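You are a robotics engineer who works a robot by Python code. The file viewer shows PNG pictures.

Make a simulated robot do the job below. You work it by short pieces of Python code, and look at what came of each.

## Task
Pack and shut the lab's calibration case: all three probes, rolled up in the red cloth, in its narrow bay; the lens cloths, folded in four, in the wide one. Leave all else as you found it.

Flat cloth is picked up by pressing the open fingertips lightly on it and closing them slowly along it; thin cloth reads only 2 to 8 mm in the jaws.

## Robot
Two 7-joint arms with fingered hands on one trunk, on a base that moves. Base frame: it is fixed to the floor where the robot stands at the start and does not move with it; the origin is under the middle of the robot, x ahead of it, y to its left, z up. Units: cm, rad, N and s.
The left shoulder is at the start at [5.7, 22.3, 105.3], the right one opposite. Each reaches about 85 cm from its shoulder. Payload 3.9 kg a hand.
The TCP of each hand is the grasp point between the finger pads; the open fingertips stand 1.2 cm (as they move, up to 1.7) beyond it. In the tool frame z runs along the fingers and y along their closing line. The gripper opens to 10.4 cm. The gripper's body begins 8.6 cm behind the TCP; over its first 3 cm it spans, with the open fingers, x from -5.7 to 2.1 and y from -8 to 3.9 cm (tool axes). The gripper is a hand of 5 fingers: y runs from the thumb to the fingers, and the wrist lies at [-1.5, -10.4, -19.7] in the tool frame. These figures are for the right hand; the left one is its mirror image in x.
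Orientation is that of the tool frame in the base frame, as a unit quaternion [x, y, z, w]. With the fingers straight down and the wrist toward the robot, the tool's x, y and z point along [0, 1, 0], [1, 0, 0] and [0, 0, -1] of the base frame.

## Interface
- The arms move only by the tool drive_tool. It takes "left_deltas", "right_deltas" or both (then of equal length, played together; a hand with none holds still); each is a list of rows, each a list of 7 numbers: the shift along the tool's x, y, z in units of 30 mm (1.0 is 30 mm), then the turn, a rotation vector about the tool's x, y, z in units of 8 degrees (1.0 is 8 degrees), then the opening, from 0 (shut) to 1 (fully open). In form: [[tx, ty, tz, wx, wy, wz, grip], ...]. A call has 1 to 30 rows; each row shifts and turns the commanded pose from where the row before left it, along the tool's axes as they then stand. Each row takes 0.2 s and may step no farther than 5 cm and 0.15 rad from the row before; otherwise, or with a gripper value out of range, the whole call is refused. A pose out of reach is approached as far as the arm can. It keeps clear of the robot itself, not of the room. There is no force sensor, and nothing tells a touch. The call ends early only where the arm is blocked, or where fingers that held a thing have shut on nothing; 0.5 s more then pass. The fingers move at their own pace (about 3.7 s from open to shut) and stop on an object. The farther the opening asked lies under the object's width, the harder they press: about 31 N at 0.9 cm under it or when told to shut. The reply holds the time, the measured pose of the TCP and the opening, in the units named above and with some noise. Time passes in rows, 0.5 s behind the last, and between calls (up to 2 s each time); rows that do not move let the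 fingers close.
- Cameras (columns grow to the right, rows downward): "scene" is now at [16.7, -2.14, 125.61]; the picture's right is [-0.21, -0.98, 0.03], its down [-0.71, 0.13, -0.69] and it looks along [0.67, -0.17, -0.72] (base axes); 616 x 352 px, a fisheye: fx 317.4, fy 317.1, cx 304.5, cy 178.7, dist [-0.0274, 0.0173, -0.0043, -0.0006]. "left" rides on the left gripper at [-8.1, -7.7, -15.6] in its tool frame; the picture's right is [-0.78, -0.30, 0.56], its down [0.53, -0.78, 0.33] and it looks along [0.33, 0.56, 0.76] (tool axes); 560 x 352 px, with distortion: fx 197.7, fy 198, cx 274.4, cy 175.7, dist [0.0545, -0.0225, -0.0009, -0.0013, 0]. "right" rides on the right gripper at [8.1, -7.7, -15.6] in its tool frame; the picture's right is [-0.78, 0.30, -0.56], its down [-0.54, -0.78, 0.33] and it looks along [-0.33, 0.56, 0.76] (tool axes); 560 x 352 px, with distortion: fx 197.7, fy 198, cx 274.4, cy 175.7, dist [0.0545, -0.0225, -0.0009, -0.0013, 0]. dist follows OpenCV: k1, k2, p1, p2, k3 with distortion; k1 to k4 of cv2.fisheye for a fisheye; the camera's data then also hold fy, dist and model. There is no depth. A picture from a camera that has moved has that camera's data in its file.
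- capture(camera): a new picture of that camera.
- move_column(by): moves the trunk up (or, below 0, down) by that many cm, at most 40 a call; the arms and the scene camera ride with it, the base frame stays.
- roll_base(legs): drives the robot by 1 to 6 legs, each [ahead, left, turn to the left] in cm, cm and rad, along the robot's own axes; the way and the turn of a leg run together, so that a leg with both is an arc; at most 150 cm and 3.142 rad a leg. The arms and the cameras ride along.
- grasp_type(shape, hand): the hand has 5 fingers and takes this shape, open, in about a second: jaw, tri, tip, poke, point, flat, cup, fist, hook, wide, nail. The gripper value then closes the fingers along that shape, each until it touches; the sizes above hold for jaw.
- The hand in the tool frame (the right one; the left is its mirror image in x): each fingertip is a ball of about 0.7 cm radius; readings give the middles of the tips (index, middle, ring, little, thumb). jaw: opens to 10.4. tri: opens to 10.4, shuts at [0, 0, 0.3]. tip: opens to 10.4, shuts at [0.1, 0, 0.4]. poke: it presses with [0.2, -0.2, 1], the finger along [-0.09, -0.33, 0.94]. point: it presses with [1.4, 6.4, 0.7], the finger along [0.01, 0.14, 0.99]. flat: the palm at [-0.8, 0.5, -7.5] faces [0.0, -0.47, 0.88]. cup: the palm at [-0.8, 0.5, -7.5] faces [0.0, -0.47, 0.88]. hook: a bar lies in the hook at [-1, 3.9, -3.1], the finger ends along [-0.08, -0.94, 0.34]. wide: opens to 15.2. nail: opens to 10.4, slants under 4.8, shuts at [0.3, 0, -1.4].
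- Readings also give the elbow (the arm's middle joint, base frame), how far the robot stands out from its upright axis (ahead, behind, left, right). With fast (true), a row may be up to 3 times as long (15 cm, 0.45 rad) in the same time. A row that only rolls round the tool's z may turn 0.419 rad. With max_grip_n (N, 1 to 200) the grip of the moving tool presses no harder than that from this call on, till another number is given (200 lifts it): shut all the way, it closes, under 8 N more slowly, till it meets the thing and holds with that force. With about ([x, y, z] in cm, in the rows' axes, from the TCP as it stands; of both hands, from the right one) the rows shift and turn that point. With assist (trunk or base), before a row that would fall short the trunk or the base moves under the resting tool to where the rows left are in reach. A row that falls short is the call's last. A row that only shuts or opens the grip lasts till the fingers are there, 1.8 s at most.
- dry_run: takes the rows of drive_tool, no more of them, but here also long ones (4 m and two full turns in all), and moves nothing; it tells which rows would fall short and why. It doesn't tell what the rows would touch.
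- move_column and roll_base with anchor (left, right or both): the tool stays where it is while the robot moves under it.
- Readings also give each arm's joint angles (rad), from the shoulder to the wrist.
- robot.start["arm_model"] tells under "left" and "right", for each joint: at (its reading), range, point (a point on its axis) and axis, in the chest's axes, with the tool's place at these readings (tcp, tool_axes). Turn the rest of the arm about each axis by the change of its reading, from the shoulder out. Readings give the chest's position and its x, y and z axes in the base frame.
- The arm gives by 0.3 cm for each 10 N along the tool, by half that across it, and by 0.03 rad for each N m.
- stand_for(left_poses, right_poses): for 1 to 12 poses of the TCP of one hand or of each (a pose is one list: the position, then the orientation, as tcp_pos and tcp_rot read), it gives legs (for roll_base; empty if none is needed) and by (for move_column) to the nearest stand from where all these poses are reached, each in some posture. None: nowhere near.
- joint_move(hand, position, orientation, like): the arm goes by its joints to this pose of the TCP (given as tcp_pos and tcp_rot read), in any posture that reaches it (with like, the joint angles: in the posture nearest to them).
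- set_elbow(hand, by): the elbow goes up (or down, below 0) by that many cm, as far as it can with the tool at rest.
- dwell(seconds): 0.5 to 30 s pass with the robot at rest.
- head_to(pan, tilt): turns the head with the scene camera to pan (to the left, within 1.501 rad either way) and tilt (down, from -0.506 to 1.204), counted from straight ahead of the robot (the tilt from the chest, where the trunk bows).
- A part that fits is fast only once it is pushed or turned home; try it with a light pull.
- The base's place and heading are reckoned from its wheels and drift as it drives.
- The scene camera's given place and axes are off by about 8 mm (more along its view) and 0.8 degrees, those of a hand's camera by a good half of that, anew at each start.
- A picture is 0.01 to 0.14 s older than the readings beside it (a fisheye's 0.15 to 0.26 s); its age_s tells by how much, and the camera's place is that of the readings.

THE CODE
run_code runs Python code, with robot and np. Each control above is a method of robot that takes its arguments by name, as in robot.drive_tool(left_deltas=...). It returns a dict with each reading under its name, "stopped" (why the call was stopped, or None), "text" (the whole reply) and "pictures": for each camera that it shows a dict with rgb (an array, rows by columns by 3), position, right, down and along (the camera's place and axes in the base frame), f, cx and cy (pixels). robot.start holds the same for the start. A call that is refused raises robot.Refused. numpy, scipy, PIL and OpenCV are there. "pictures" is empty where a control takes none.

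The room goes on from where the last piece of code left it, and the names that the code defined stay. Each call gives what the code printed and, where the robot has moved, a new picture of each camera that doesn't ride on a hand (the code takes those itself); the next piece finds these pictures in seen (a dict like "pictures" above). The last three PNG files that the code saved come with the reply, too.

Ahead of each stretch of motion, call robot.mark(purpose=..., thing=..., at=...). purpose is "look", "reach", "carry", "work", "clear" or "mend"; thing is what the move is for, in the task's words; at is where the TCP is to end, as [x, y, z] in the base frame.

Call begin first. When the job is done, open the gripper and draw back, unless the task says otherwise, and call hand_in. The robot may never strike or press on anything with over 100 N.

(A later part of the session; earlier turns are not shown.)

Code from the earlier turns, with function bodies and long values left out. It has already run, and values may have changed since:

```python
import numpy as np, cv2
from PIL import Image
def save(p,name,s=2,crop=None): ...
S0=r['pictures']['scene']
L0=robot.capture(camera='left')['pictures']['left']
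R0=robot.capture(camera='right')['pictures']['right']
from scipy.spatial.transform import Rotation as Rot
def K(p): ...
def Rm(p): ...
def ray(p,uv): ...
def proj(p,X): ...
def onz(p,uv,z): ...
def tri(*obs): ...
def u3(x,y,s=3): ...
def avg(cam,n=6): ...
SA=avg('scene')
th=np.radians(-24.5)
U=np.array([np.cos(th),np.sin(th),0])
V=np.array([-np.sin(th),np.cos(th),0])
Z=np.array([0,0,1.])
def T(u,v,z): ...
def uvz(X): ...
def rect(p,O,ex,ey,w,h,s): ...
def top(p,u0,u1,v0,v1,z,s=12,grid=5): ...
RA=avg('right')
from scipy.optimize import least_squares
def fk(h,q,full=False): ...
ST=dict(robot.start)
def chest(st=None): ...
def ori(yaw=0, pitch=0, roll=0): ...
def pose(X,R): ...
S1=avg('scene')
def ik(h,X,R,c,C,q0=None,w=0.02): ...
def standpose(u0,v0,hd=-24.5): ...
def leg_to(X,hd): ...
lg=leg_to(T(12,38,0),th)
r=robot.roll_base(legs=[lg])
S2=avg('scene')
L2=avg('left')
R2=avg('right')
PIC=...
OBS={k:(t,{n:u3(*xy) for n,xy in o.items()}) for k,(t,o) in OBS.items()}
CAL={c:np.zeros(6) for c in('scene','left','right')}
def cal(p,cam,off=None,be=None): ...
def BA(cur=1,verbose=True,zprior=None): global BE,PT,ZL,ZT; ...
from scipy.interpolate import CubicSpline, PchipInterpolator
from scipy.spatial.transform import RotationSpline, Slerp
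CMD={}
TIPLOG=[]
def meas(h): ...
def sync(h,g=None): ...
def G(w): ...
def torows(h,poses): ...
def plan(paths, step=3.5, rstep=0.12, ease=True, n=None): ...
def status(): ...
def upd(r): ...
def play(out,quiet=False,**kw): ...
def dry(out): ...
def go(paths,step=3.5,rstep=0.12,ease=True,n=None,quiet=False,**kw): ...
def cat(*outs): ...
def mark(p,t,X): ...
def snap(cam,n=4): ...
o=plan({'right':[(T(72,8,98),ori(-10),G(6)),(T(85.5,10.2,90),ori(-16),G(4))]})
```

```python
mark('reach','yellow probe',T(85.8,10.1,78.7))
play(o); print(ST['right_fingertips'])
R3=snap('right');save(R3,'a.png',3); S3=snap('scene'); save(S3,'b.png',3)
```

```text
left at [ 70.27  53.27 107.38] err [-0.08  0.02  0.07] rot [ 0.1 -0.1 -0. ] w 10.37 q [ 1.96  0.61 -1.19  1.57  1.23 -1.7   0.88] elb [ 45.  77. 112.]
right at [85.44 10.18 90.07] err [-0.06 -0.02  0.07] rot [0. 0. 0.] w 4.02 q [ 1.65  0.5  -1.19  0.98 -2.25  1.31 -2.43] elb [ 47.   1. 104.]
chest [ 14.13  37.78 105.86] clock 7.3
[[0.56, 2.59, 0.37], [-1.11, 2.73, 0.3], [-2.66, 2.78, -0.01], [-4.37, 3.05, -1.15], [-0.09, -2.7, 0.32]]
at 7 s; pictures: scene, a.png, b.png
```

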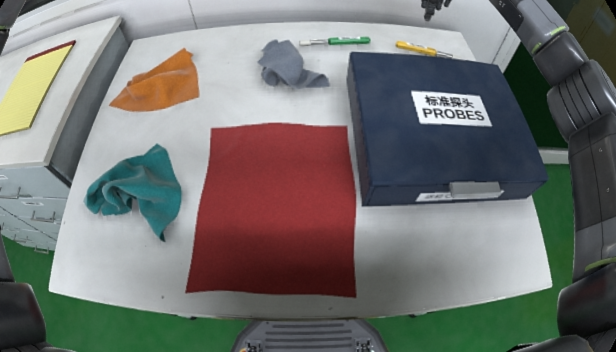

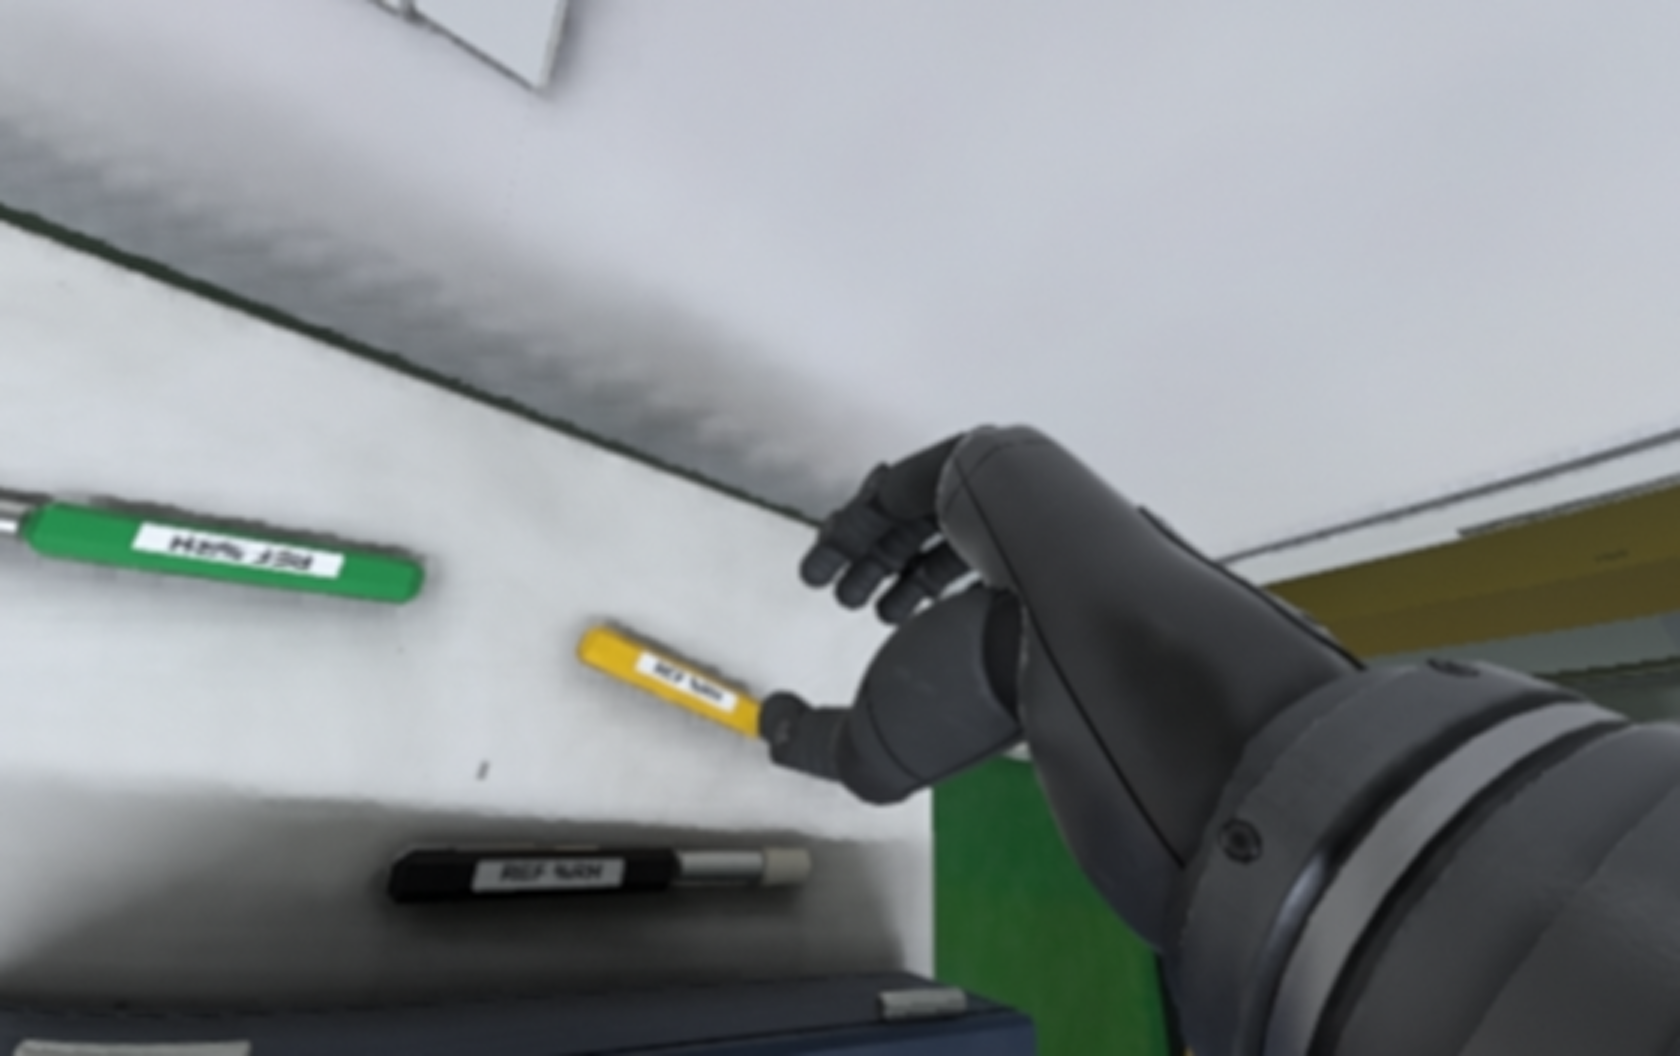

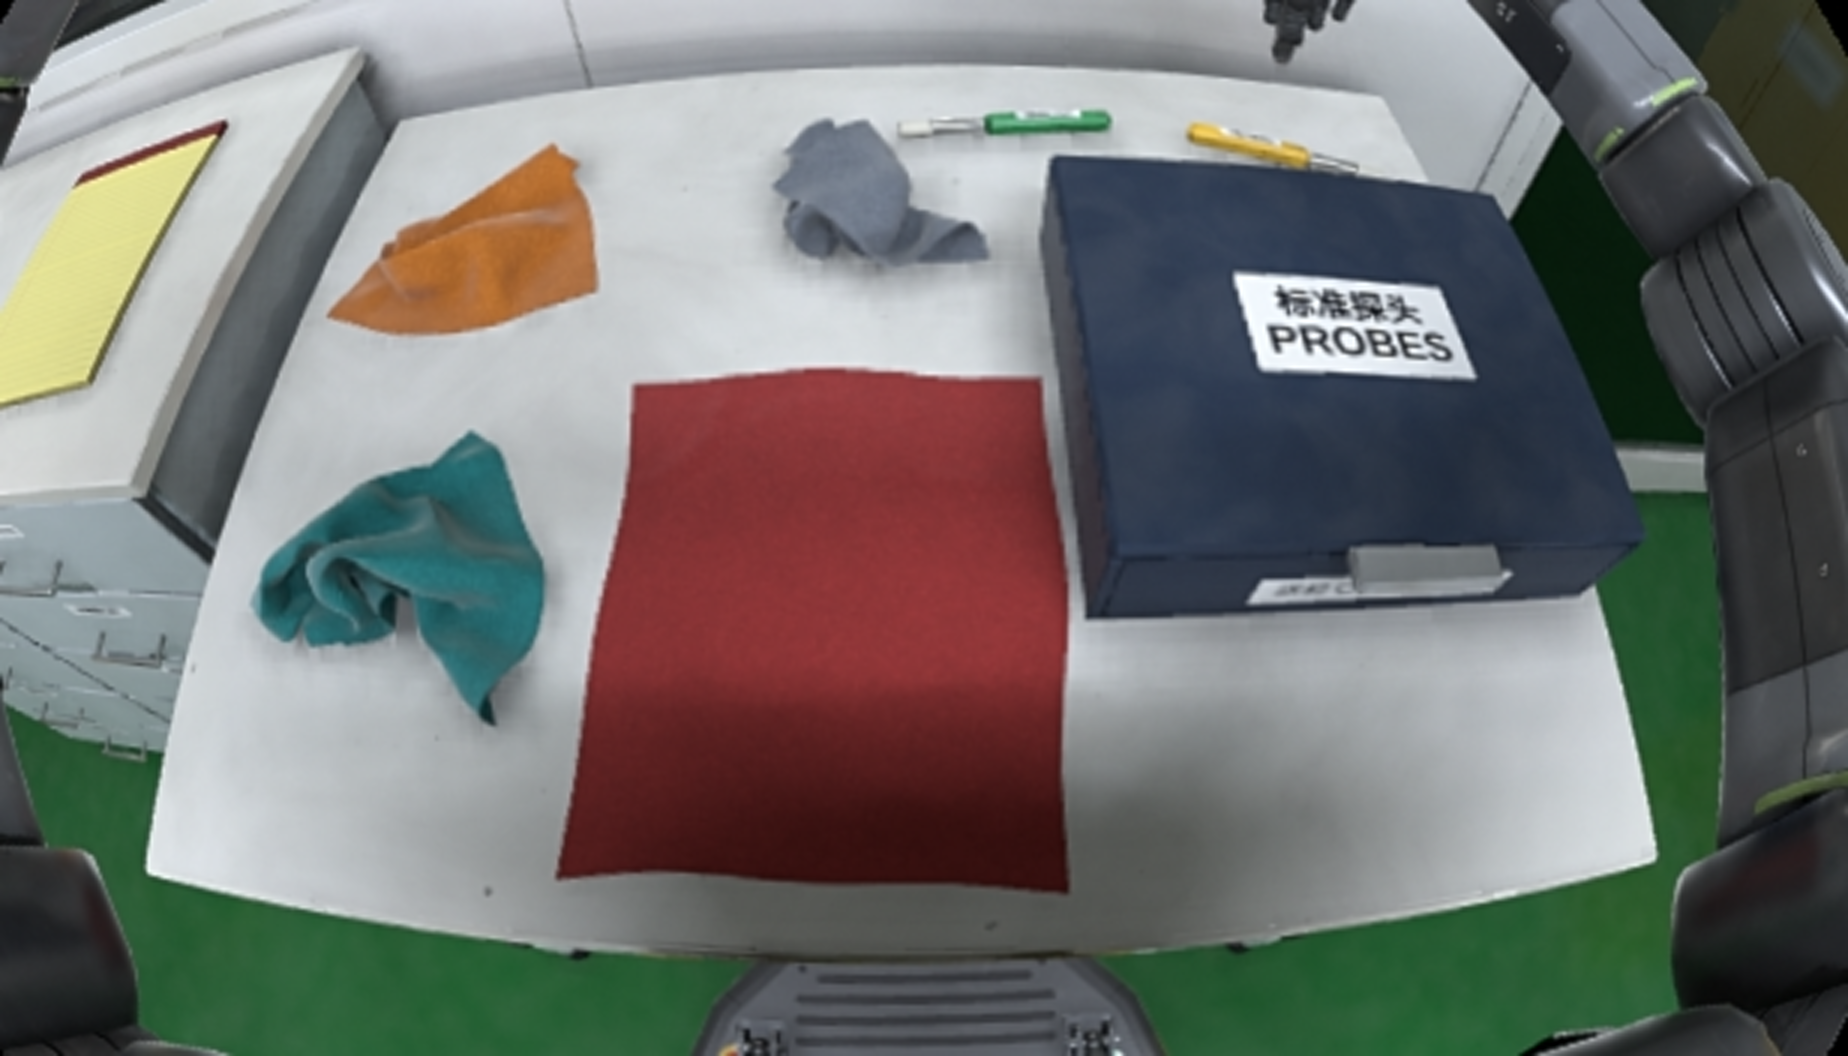

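```python
def addobs(name,p,cam,stand,d,types={},s=3):
    PIC[name]=(p,cam,stand)
    for k,xy in d.items():
        if k not in OBS: OBS[k]=(types.get(k,''),{})
        OBS[k][1][name]=u3(*xy,s)
addobs('R3',R3,'right',1,{'spot4':(483,770),'green end':(423,579),'green neck':(24,527),'yel end':(579,644),'lid BR':(1033,1018)})
OBS['tab FL'][1].pop('R0',None)
BA(verbose=False)
R3c=cal(R3,'right')
for k in('spot4','green end','green neck','yel end','yel neck','lid BR','lid BL'): print(k,uvz(PT[k]))
def tips(h):
    p,R=meas(h); return p+np.array(ST[h+'_fingertips'])@R.T
print(proj(R3c,tips('right'))*3+1, proj(R3,tips('right'))*3+1, proj(cal(S3,'scene'),tips('right'))*3+1)
print('black',tri((R3c,u3(390,877)),(cal(L2,'left'),u3(1549,310))))
Image.fromarray(top(R3c,70,96,-6,36,ZT+0.8,30,2)).save('a.png')
```

```text
{'scene': (array([ 0.23,  0.58, -0.5 ]), array([-0.45, -0.17,  1.14])), 'left': (array([-0.12,  0.17, -0.63]), array([-0.06, -0.08,  0.54])), 'right': (array([ 0.12,  0.11, -0.8 ]), array([ 0.01,  0.56, -0.  ]))} ZT 78.05690698843232 0.2477721981546539 ZL 86.05582028459425 {0: array([ 0.09, -0.07, -0.01])}
rms 0.5584461062023643 [(('table FL', 'S0'), array([-0.55, -1.17])), (('lid BL', 'S0'), array([1.08, 0.21])), (('orange FR', 'S1'), array([-1.53,  0.16])), (('table FL', 'L0'), array([0.42, 1.09])), (('lid FL', 'L0'), array([ 0.09, -1.65])), (('tab FL', 'S2'), array([0.72, 1.38])), (('green end', 'L2'), array([-0.98, -1.02])), (('yel end', 'L2'), array([1.31, 0.12]))]
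spot4 [80.96 17.15 78.03]
green end [87.38 21.31 78.89]
green neck [86.27 31.16 79.25]
yel end [86.22 15.07 79.07]
yel neck [83.63  5.56 79.43]
lid BR [73.55 -4.41 85.97]
lid BL [73.79 28.17 86.  ]
[[815.31 562.57]
 [852.74 582.27]
 [889.45 599.88]
 [944.93 609.11]
 [781.56 711.03]] [[824.44 567.13]
 [863.23 587.49]
 [901.33 605.75]
 [959.2  615.49]
 [789.74 723.01]] [[1269.07   14.88]
 [1290.56   18.78]
 [1311.14   20.4 ]
 [1336.1    12.58]
 [1280.15   50.2 ]]
black (array([ 78.53, -14.82,  79.4 ]), [1.5, 1.3])
at 7 s; pictures: a.png
```

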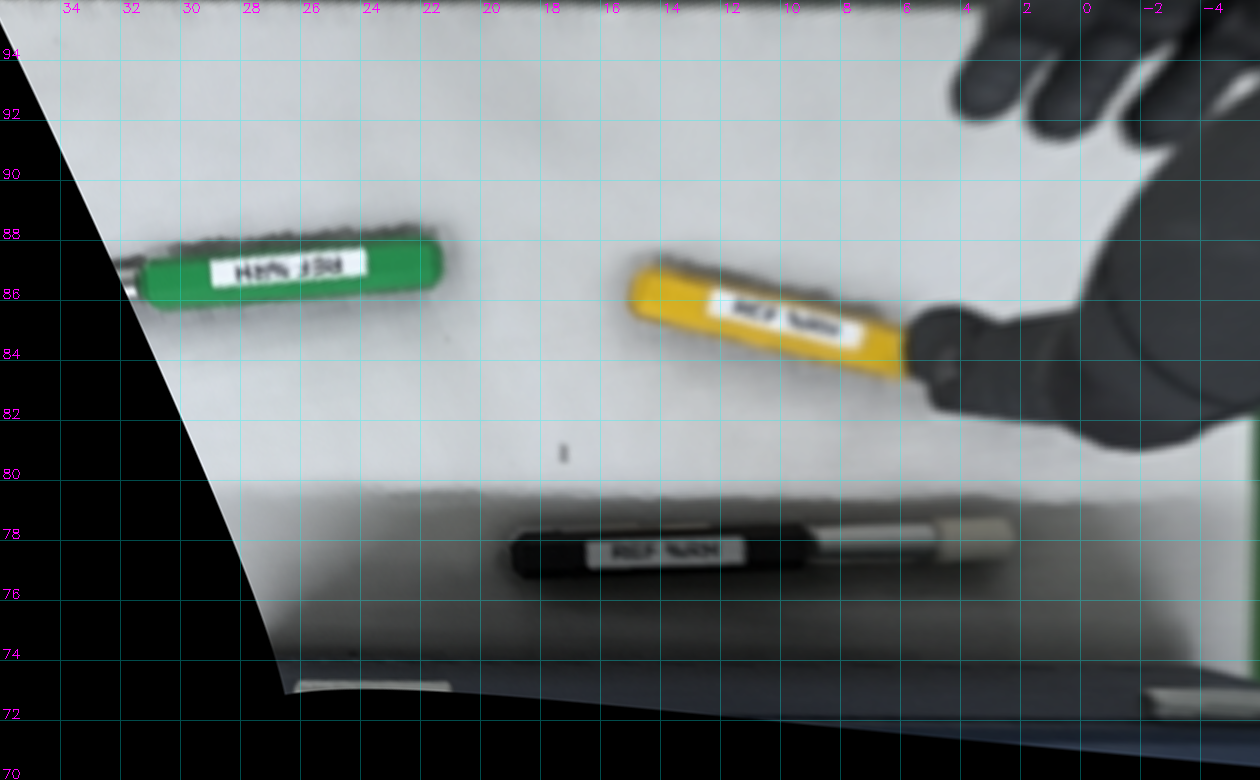

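```python
for k in ('red FL','red FR','red BL','red BR','lid FL','tab FL','tab FR','base FR'): print(k,uvz(PT[k]))
go({'right':[(T(84.85,9.3,83),ori(-13.5),G(3.6)),(T(84.8,9.2,79.3),None,G(3.6))]},step=2.5)
def grip(gs,n=1,**kw):
    return play({h:[(CMD[h][0],CMD[h][1],g)]*n for h,g in gs.items()},**kw)
grip({'right':0},n=2,max_grip_n=12); print(ST['right_fingertips'])
R4=snap('right');save(R4,'a.png',2)
```

```text
red FL [32.67 55.85 78.  ]
red FR [31.98 30.69 78.05]
red BL [62.61 54.61 78.25]
red BR [61.99 29.58 78.16]
lid FL [46.3  28.41 85.89]
tab FL [43.9  16.42 85.97]
tab FR [43.83  7.87 86.11]
base FR [45.98 -4.23 78.07]
left at [ 70.32  53.29 107.33] err [-0.03  0.04  0.02] rot [0. 0. 0.] w 10.37 q [ 1.96  0.61 -1.19  1.57  1.23 -1.7   0.88] elb [ 45.  77. 112.]
right at [84.72  9.26 79.43] err [-0.08  0.06  0.13] rot [-0.1  0.1 -0. ] w 3.52 q [ 1.48  0.55 -1.24  1.02 -2.29  1.12 -2.4 ] elb [46. -0. 98.]
chest [ 14.13  37.78 105.85] clock 9.6
left at [ 70.33  53.28 107.33] err [-0.03  0.03  0.02] rot [0. 0. 0.] w 10.37 q [ 1.96  0.61 -1.19  1.57  1.23 -1.7   0.88] elb [ 45.  77. 112.]
right at [84.72  9.22 79.43] err [-0.08  0.02  0.13] rot [-0.1  0.1 -0.2] w 1.17 q [ 1.48  0.55 -1.24  1.02 -2.29  1.12 -2.4 ] elb [46. -0. 98.]
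chest [ 14.15  37.78 105.85] clock 11.3
[[0.45, 1.45, 0.4], [-1.04, 1.23, 0.44], [-2.76, 1.0, 0.1], [-4.28, 0.93, -1.18], [0.05, -1.34, 0.25]]
at 11 s; pictures: scene, a.png
```

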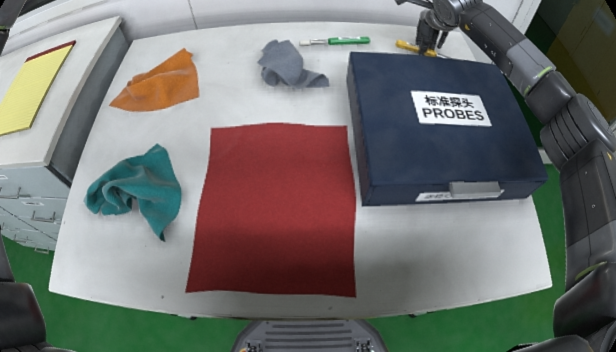

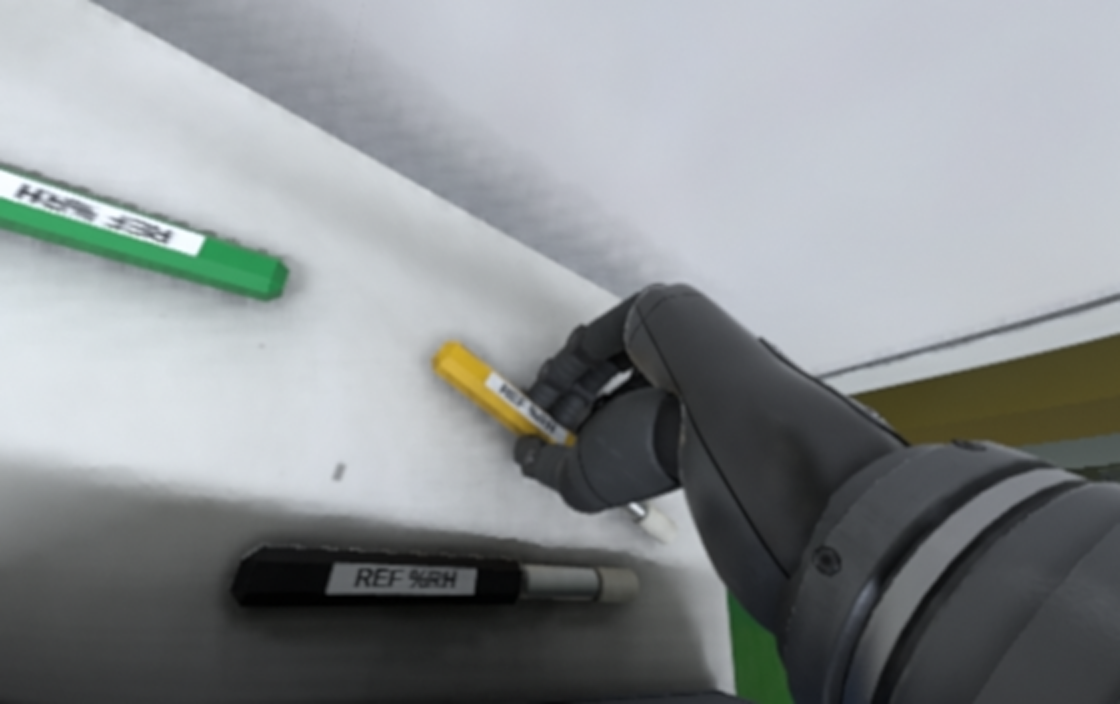

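```python
OBS['spot5']=('t',{'R3':u3(400,650)})
addobs('R4',R4,'right',1,{'spot4':(339,471),'spot5':(261,345)},s=2)
BA(verbose=False)
R4c=cal(R4,'right')
a=onz(R4c,u3(440,355,2),79.0);b=onz(R4c,u3(672,535,2),78.9);print(uvz(a),uvz(b),np.degrees(np.arctan2(*(uvz(a-b)[:2]))))
Image.fromarray(top(R4c,70,96,-6,36,ZT+0.85,30,2)).save('a.png')
o=plan({'right':[(T(84.3,10.5,87),ori(-12),None),(T(78,20,92),ori(-6),None),(T(60,41,91),ori(5),None),(T(50,44.8,85),ori(7),None),(T(49.9,44.8,79.7),ori(7),None)]}); dry(o)
```

```text
{'scene': (array([ 0.23,  0.57, -0.51]), array([-0.43, -0.17,  1.13])), 'left': (array([-0.14,  0.16, -0.65]), array([-0.05, -0.07,  0.53])), 'right': (array([ 0.08,  0.09, -0.84]), array([ 0.01,  0.65, -0.03]))} ZT 78.10038475277227 0.2367861757998939 ZL 86.09757213259955 {0: array([ 0.09, -0.06, -0.01])}
rms 0.5516676747831817 [(('table FL', 'S0'), array([-0.55, -1.18])), (('orange FR', 'S1'), array([-1.52,  0.18])), (('table FL', 'L0'), array([0.42, 1.11])), (('lid FL', 'L0'), array([ 0.1 , -1.67])), (('tab FL', 'S2'), array([0.73, 1.38])), (('green end', 'L2'), array([-1.02, -1.03])), (('yel end', 'L2'), array([1.25, 0.13]))]
[86.5  14.79 79.  ] [80.74 -0.77 78.9 ] 20.321401787150634
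DRY 23 every row is in reach
right fingertips at the last pose, as now bent (base frame): [[65.4, 20.2, 79.4], [64.8, 18.7, 79.4], [64.0, 17.2, 79.7], [63.6, 15.8, 81.0], [62.7, 20.6, 79.5]]
at 11 s; pictures: scene, a.png
```

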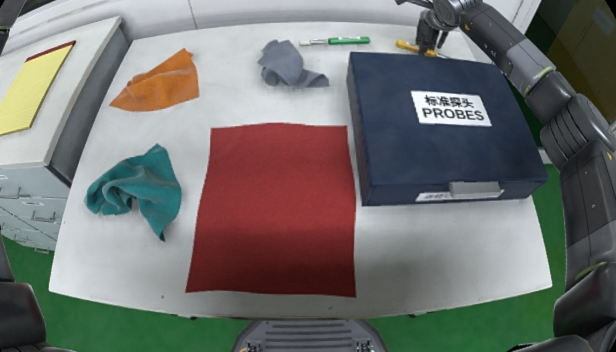

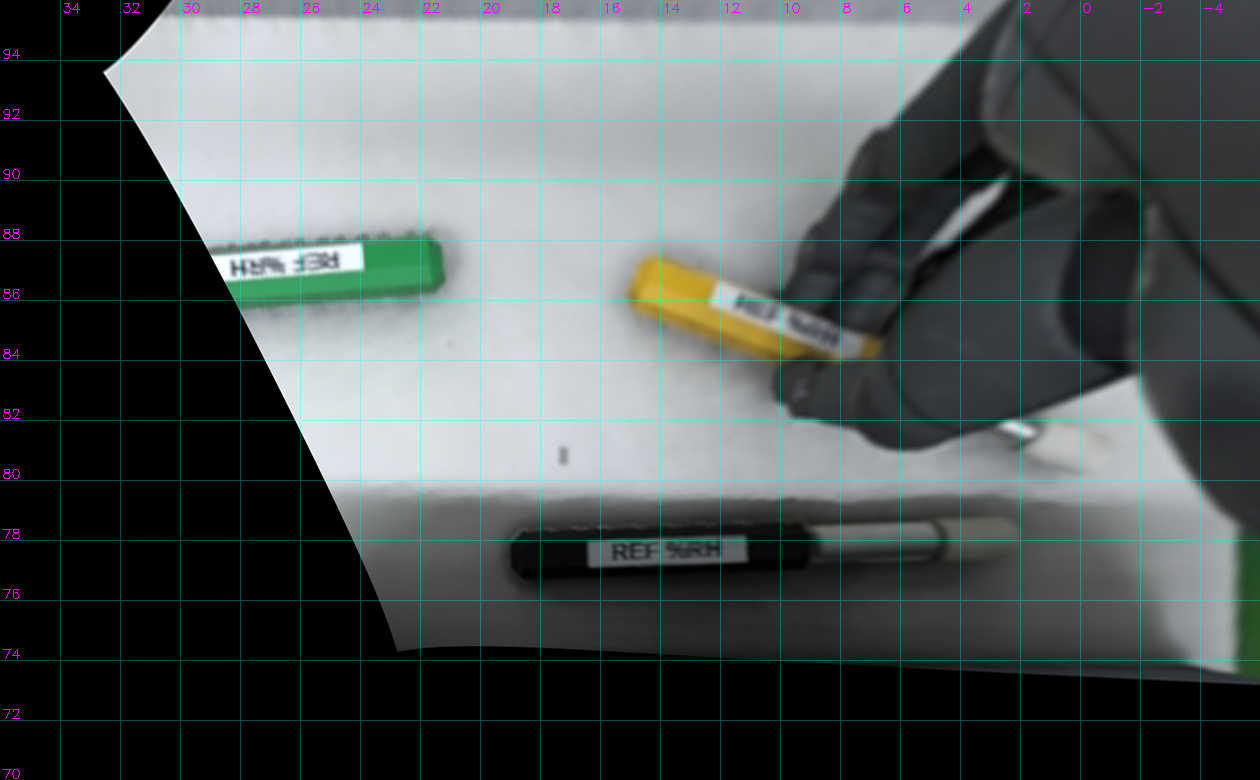

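```python
mark('carry','yellow probe onto the red cloth',T(50.3,44.8,79.6))
go({'right':[(T(84.3,10.0,87),ori(-12),None),(T(78,20,92),ori(-6),None),(T(60,41,90),ori(4),None),(T(50.4,44.8,82),ori(5.6),None)]})
print(ST['right_fingertips'])
R5=snap('right');save(R5,'a.png',2); S5=snap('scene'); save(S5,'b.png',2)
Image.fromarray(top(cal(R5,'right'),40,66,26,60,ST['right_tcp_pos'][2]-0.4,30,2)).save('c.png')
```

```text
left at [ 70.32  53.41 107.31] err [-0.03  0.16  0.  ] rot [-0.1  0.1  0. ] w 10.37 q [ 1.96  0.61 -1.19  1.57  1.23 -1.7   0.88] elb [ 45.  77. 112.]
right at [50.32 44.86 82.06] err [-0.08  0.06  0.06] rot [-0.3  0.2 -0.3] w 1.1 q [ 1.68  0.1  -1.64  2.09 -2.27  1.73 -1.28] elb [ 50.  14. 103.]
chest [ 14.07  37.92 105.85] clock 16.8
[[0.59, 1.37, 0.44], [-1.12, 1.19, 0.29], [-2.83, 1.05, -0.03], [-4.28, 0.93, -1.18], [0.04, -1.35, 0.33]]
at 17 s; pictures: scene, a.png, b.png, c.png
```

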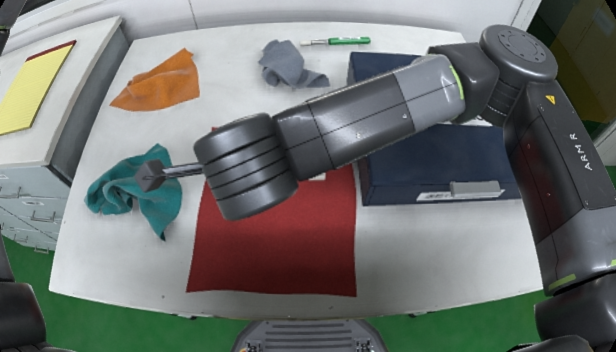

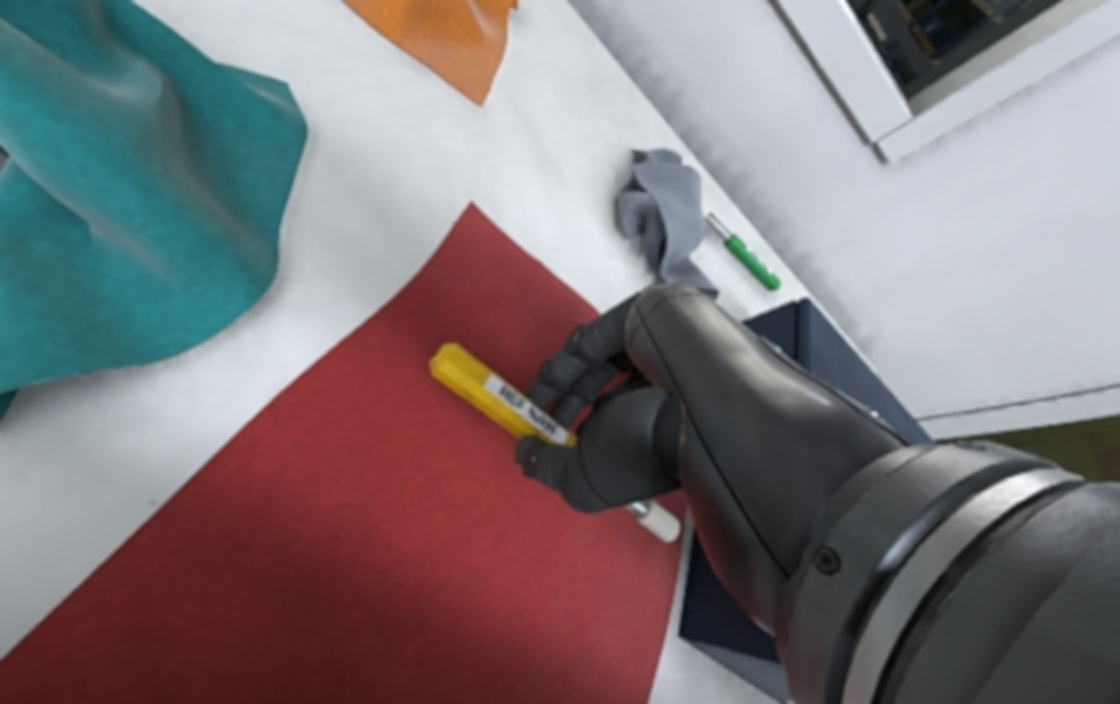

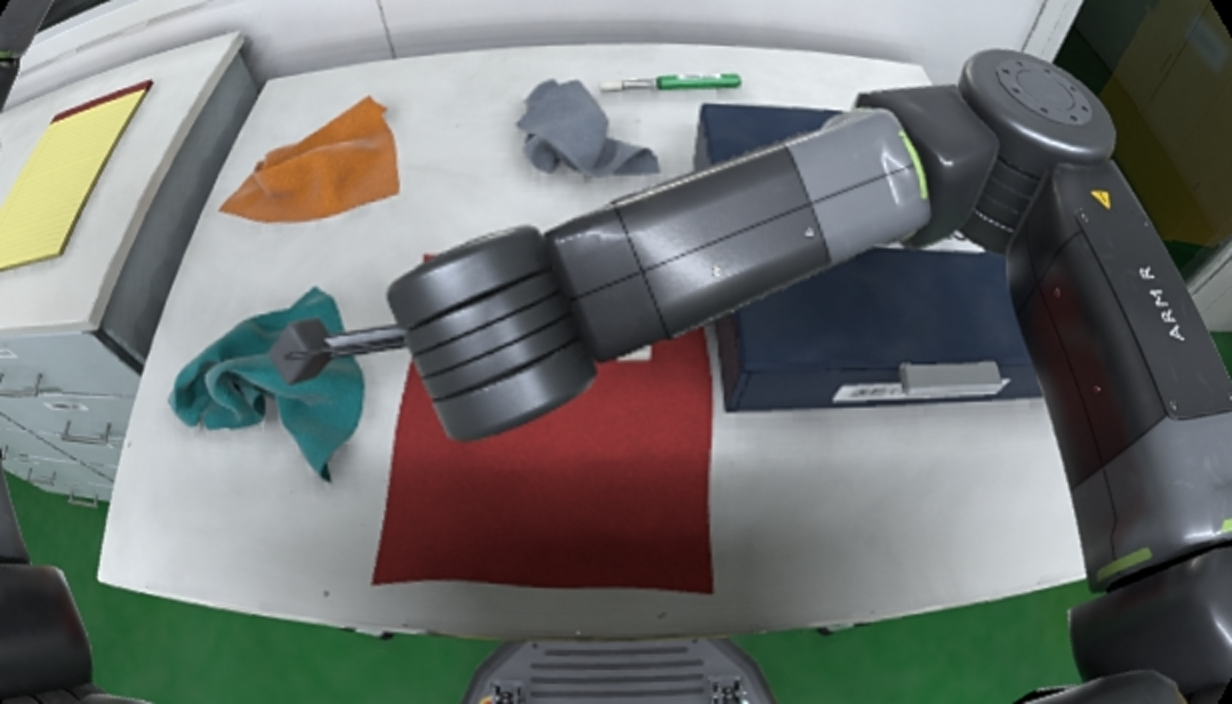

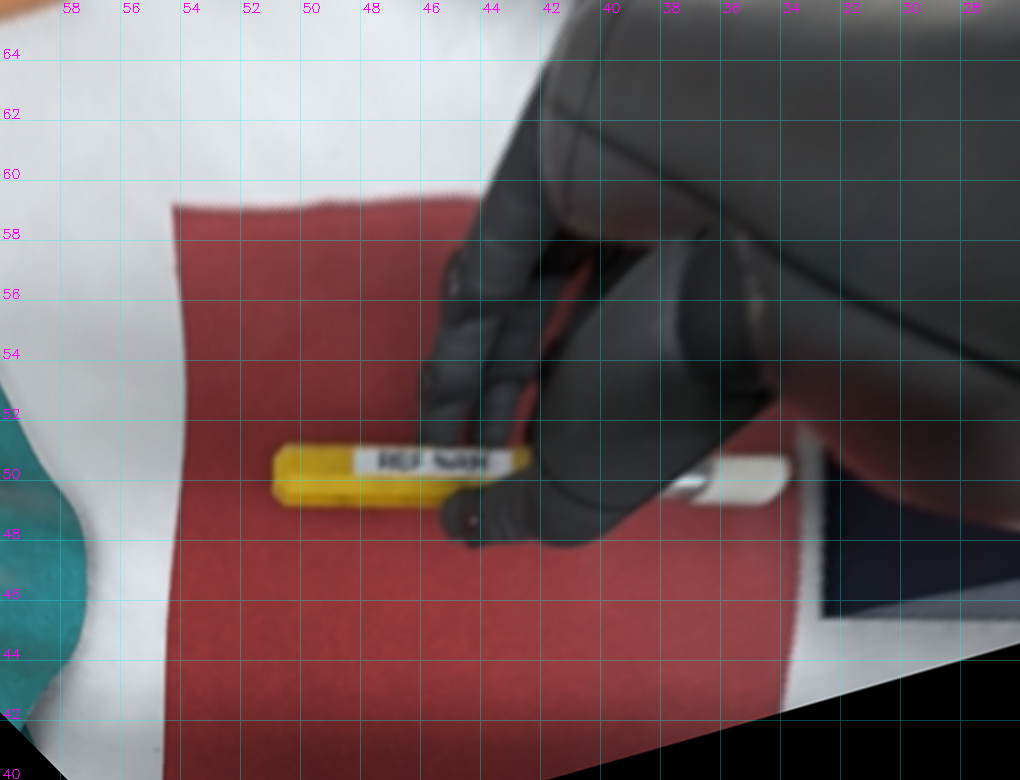

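```python
go({'right':[(T(50.4,44.6,79.6),None,None)]},step=1.2,quiet=True)
mark('clear','yellow probe',T(52,44,86))
grip({'right':G(2.6)},quiet=True)
mark('reach','green probe',T(86.75,27.3,79.3))
go({'right':[(T(50.6,44.6,83),None,None),(T(60,41,90),ori(5),G(3.2)),(T(79,31,92),ori(5),G(3.6)),(T(86.7,27.3,85),ori(5.2),G(3.6))]})
R6=snap('right');S6=snap('scene')
Image.fromarray(top(cal(R6,'right'),70,96,10,46,ZT+0.85,30,2)).save('a.png')
Image.fromarray(top(cal(S6,'scene'),30,66,24,60,ZT+0.85,25,2)).save('b.png')
```

```text
left at [ 70.34  53.37 107.32] err [-0.01  0.12  0.01] rot [0. 0. 0.] w 10.37 q [ 1.96  0.61 -1.19  1.57  1.23 -1.7   0.88] elb [ 45.  77. 112.]
right at [86.7  27.32 85.07] err [-0.    0.02  0.07] rot [ 0.2  0.  -0.3] w 3.45 q [ 1.7   0.23 -1.49  0.83 -1.99  1.04 -2.54] elb [ 50.  10. 104.]
chest [ 14.19  37.86 105.85] clock 22.9
at 23 s; pictures: scene, a.png, b.png
```

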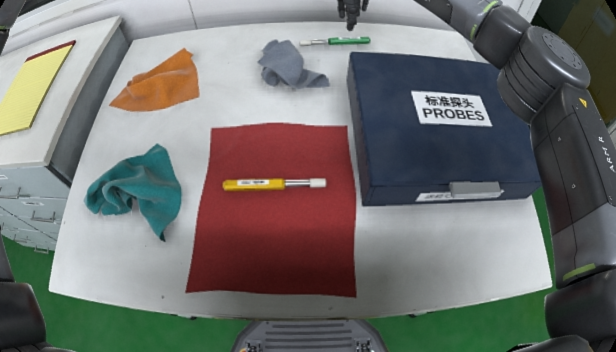

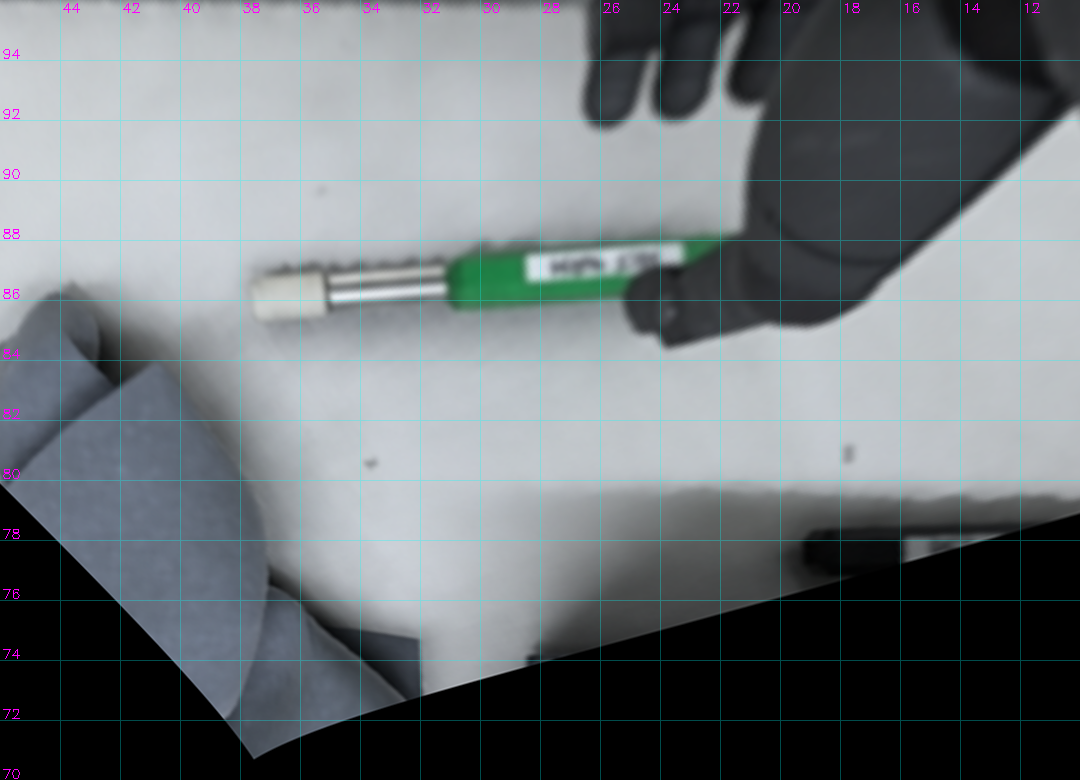

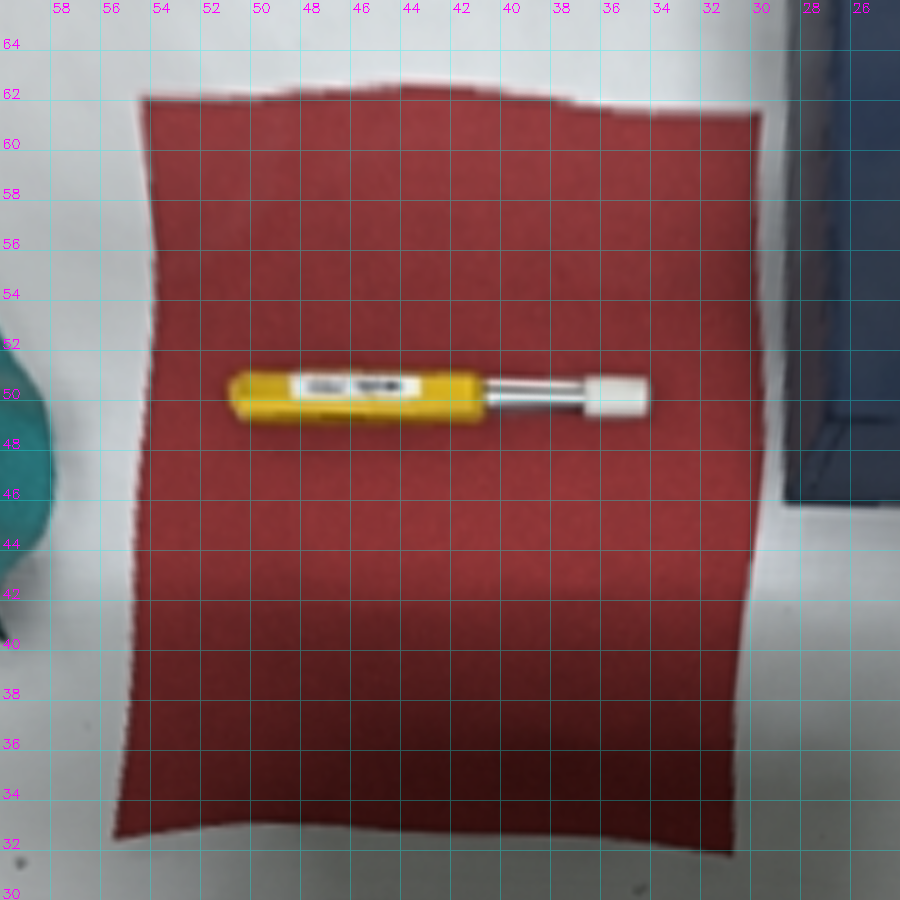

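```python
go({'right':[(T(86.85,27.9,79.3),ori(10),None)]},step=2.5,quiet=True)
grip({'right':0},n=1,max_grip_n=12); print(ST['right_fingertips'])
if ST['right_gripper_width']>0.8:
    mark('carry','green probe onto the red cloth',T(53.8,40.8,79.6))
    go({'right':[(T(86.3,28.3,86),ori(9),None),(T(79,33,91),ori(8),None),(T(62,40,88),ori(6),None),(T(53.8,40.8,82.3),ori(6),None)]})
    print(ST['right_fingertips'])
    R7=snap('right');save(R7,'a.png',2)
    Image.fromarray(top(cal(R7,'right'),40,66,26,60,ST['right_tcp_pos'][2]-0.4,30,2)).save('c.png')
```

```text
left at [ 70.32  53.36 107.32] err [-0.03  0.11  0.01] rot [0. 0. 0.] w 10.37 q [ 1.96  0.61 -1.19  1.57  1.23 -1.7   0.88] elb [ 45.  77. 112.]
right at [86.83 27.87 79.39] err [-0.02 -0.03  0.09] rot [-0.2 -0.   0.1] w 0.9 q [ 1.61  0.21 -1.5   0.77 -1.97  0.92 -2.66] elb [ 50.  10. 101.]
chest [ 14.15  37.86 105.85] clock 25.8
[[0.61, 1.1, 0.37], [-1.12, 0.86, 0.37], [-2.87, 0.71, -0.06], [-4.27, 0.73, -1.15], [0.1, -1.52, 0.27]]
left at [ 70.32  53.4  107.32] err [-0.03  0.15  0.01] rot [-0.1  0.1  0. ] w 10.37 q [ 1.96  0.61 -1.19  1.57  1.23 -1.7   0.88] elb [ 45.  77. 112.]
right at [53.73 40.83 82.36] err [-0.07  0.03  0.06] rot [-0.2 -0.  -0.1] w 0.86 q [ 1.68  0.26 -1.63  2.12 -2.29  1.65 -1.41] elb [ 50.   9. 104.]
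chest [ 14.08  37.89 105.84] clock 29.4
[[0.61, 1.1, 0.37], [-1.12, 0.86, 0.37], [-2.78, 0.63, -0.07], [-4.27, 0.73, -1.15], [-0.03, -1.5, 0.37]]
at 29 s; pictures: scene, a.png, c.png
```

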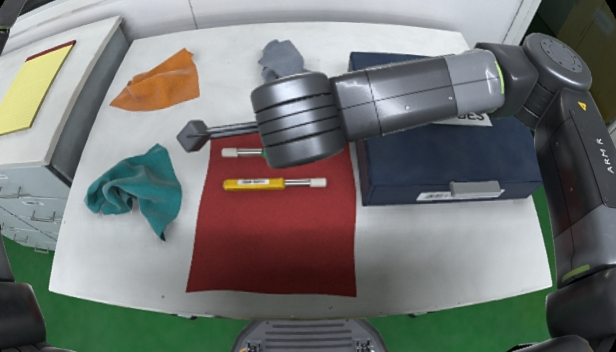

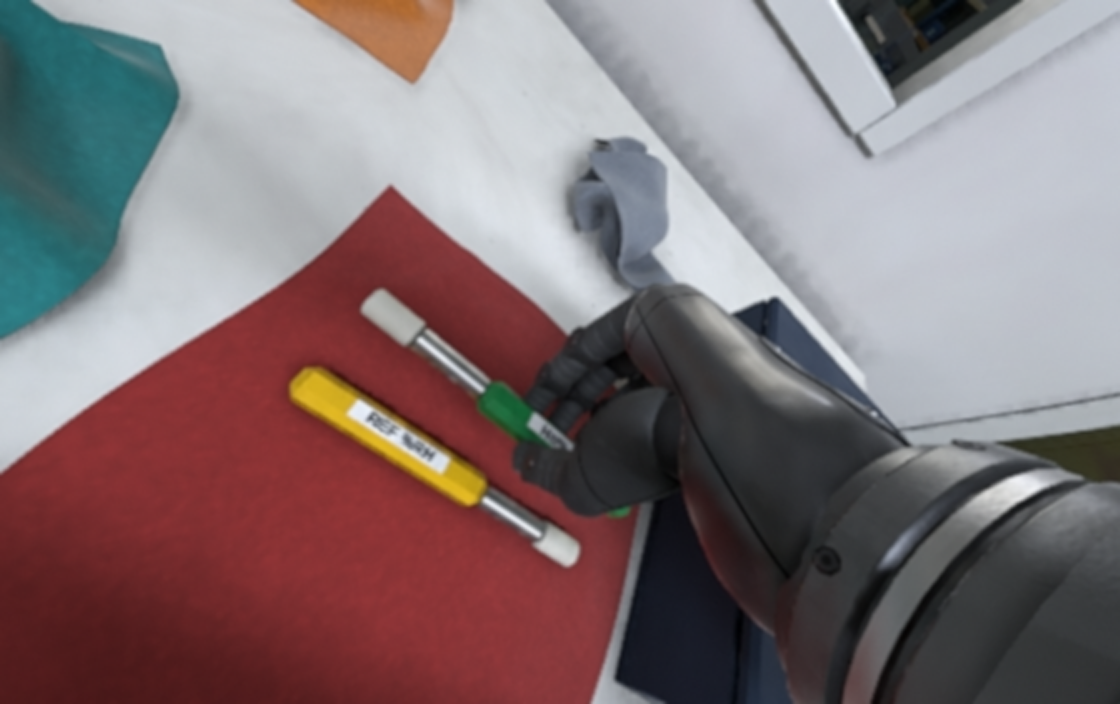

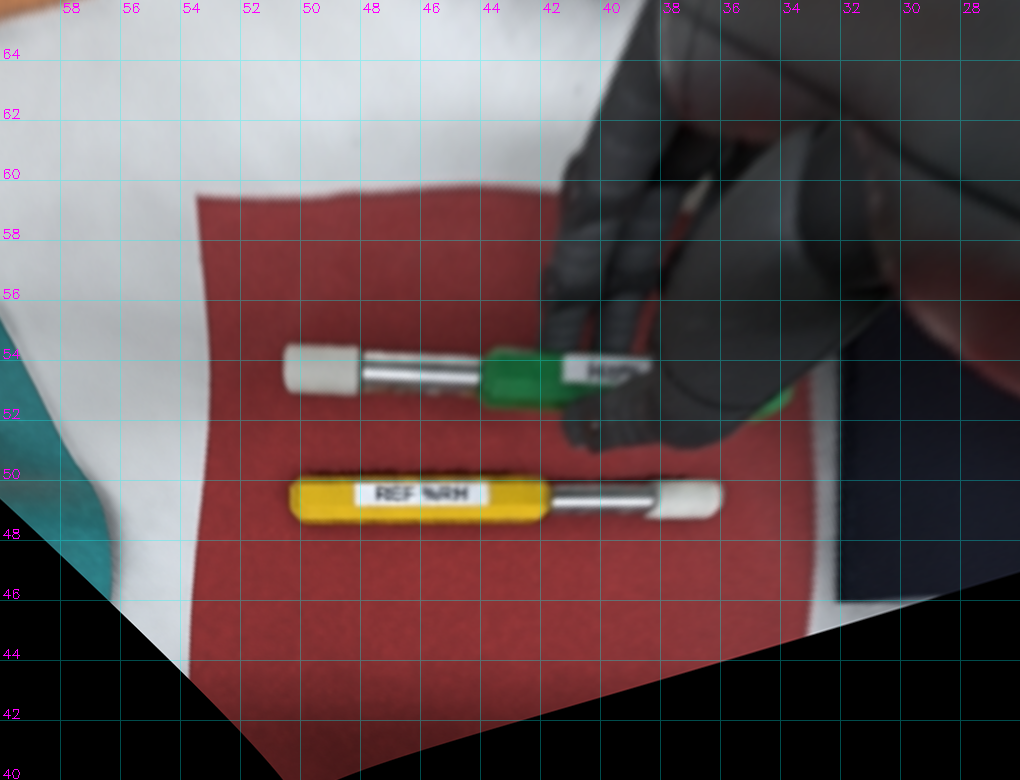

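```python
p7,Q7=meas('right')
go({'right':[(T(53.8,40.8,79.6),ori(8),None)]},step=1.2,quiet=True)
mark('clear','green probe',T(54,41,85))
grip({'right':G(2.1)},quiet=True)
mark('reach','black probe',T(79.5,12.5,79.3))
go({'right':[(T(54.0,40.8,83),None,None),(T(62,36,90),ori(5),G(3.2)),(T(76,18,93),ori(5,-3),G(6)),(T(80,12.5,90),ori(6,-4),G(6.5))]})
R8=snap('right');S8=snap('scene'); p8,Q8=meas('right')
def side(p,P,Q,x=0,s=30):
    im=rect(p,P+Q@np.array([x,-12,-15]),Q[:,1],Q[:,2],22,18,s).copy()
    for a in range(-12,11,2): cv2.line(im,((a+12)*s,0),((a+12)*s,18*s),(0,200,200),1); cv2.putText(im,str(a),((a+12)*s+2,12),0,.45,(255,0,255))
    for a in range(-14,4,2): cv2.line(im,(0,(a+15)*s),(22*s,(a+15)*s),(0,200,200),1); cv2.putText(im,str(a),(2,(a+15)*s-2),0,.45,(255,0,255))
    return im
P0=np.array(robot.start['right_tcp_pos']);Q0=Rot.from_quat(robot.start['right_tcp_rot']).as_matrix()
Image.fromarray(np.vstack([np.hstack([side(cal(SA,'scene'),P0,Q0),side(cal(RA,'right'),P0,Q0)]),np.hstack([side(cal(R7,'right'),p7,Q7),side(cal(R8,'right'),p8,Q8)])])).save('a.png')
Image.fromarray(top(cal(S8,'scene'),30,66,24,60,ZT+0.85,25,2)).save('b.png'); save(R8,'c.png',2)
```

```text
left at [ 70.33  53.28 107.34] err [-0.03  0.03  0.03] rot [0. 0. 0.] w 10.37 q [ 1.96  0.61 -1.19  1.57  1.23 -1.7   0.88] elb [ 45.  77. 112.]
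right at [79.93 12.51 90.17] err [-0.07  0.01  0.17] rot [-0.1 -0.3 -0.1] w 6.73 q [ 1.76  0.68 -1.42  1.24 -1.87  1.2  -2.67] elb [ 44.  -4. 106.]
chest [ 14.13  37.77 105.86] clock 36.2
at 36 s; pictures: scene, a.png, b.png, c.png
```

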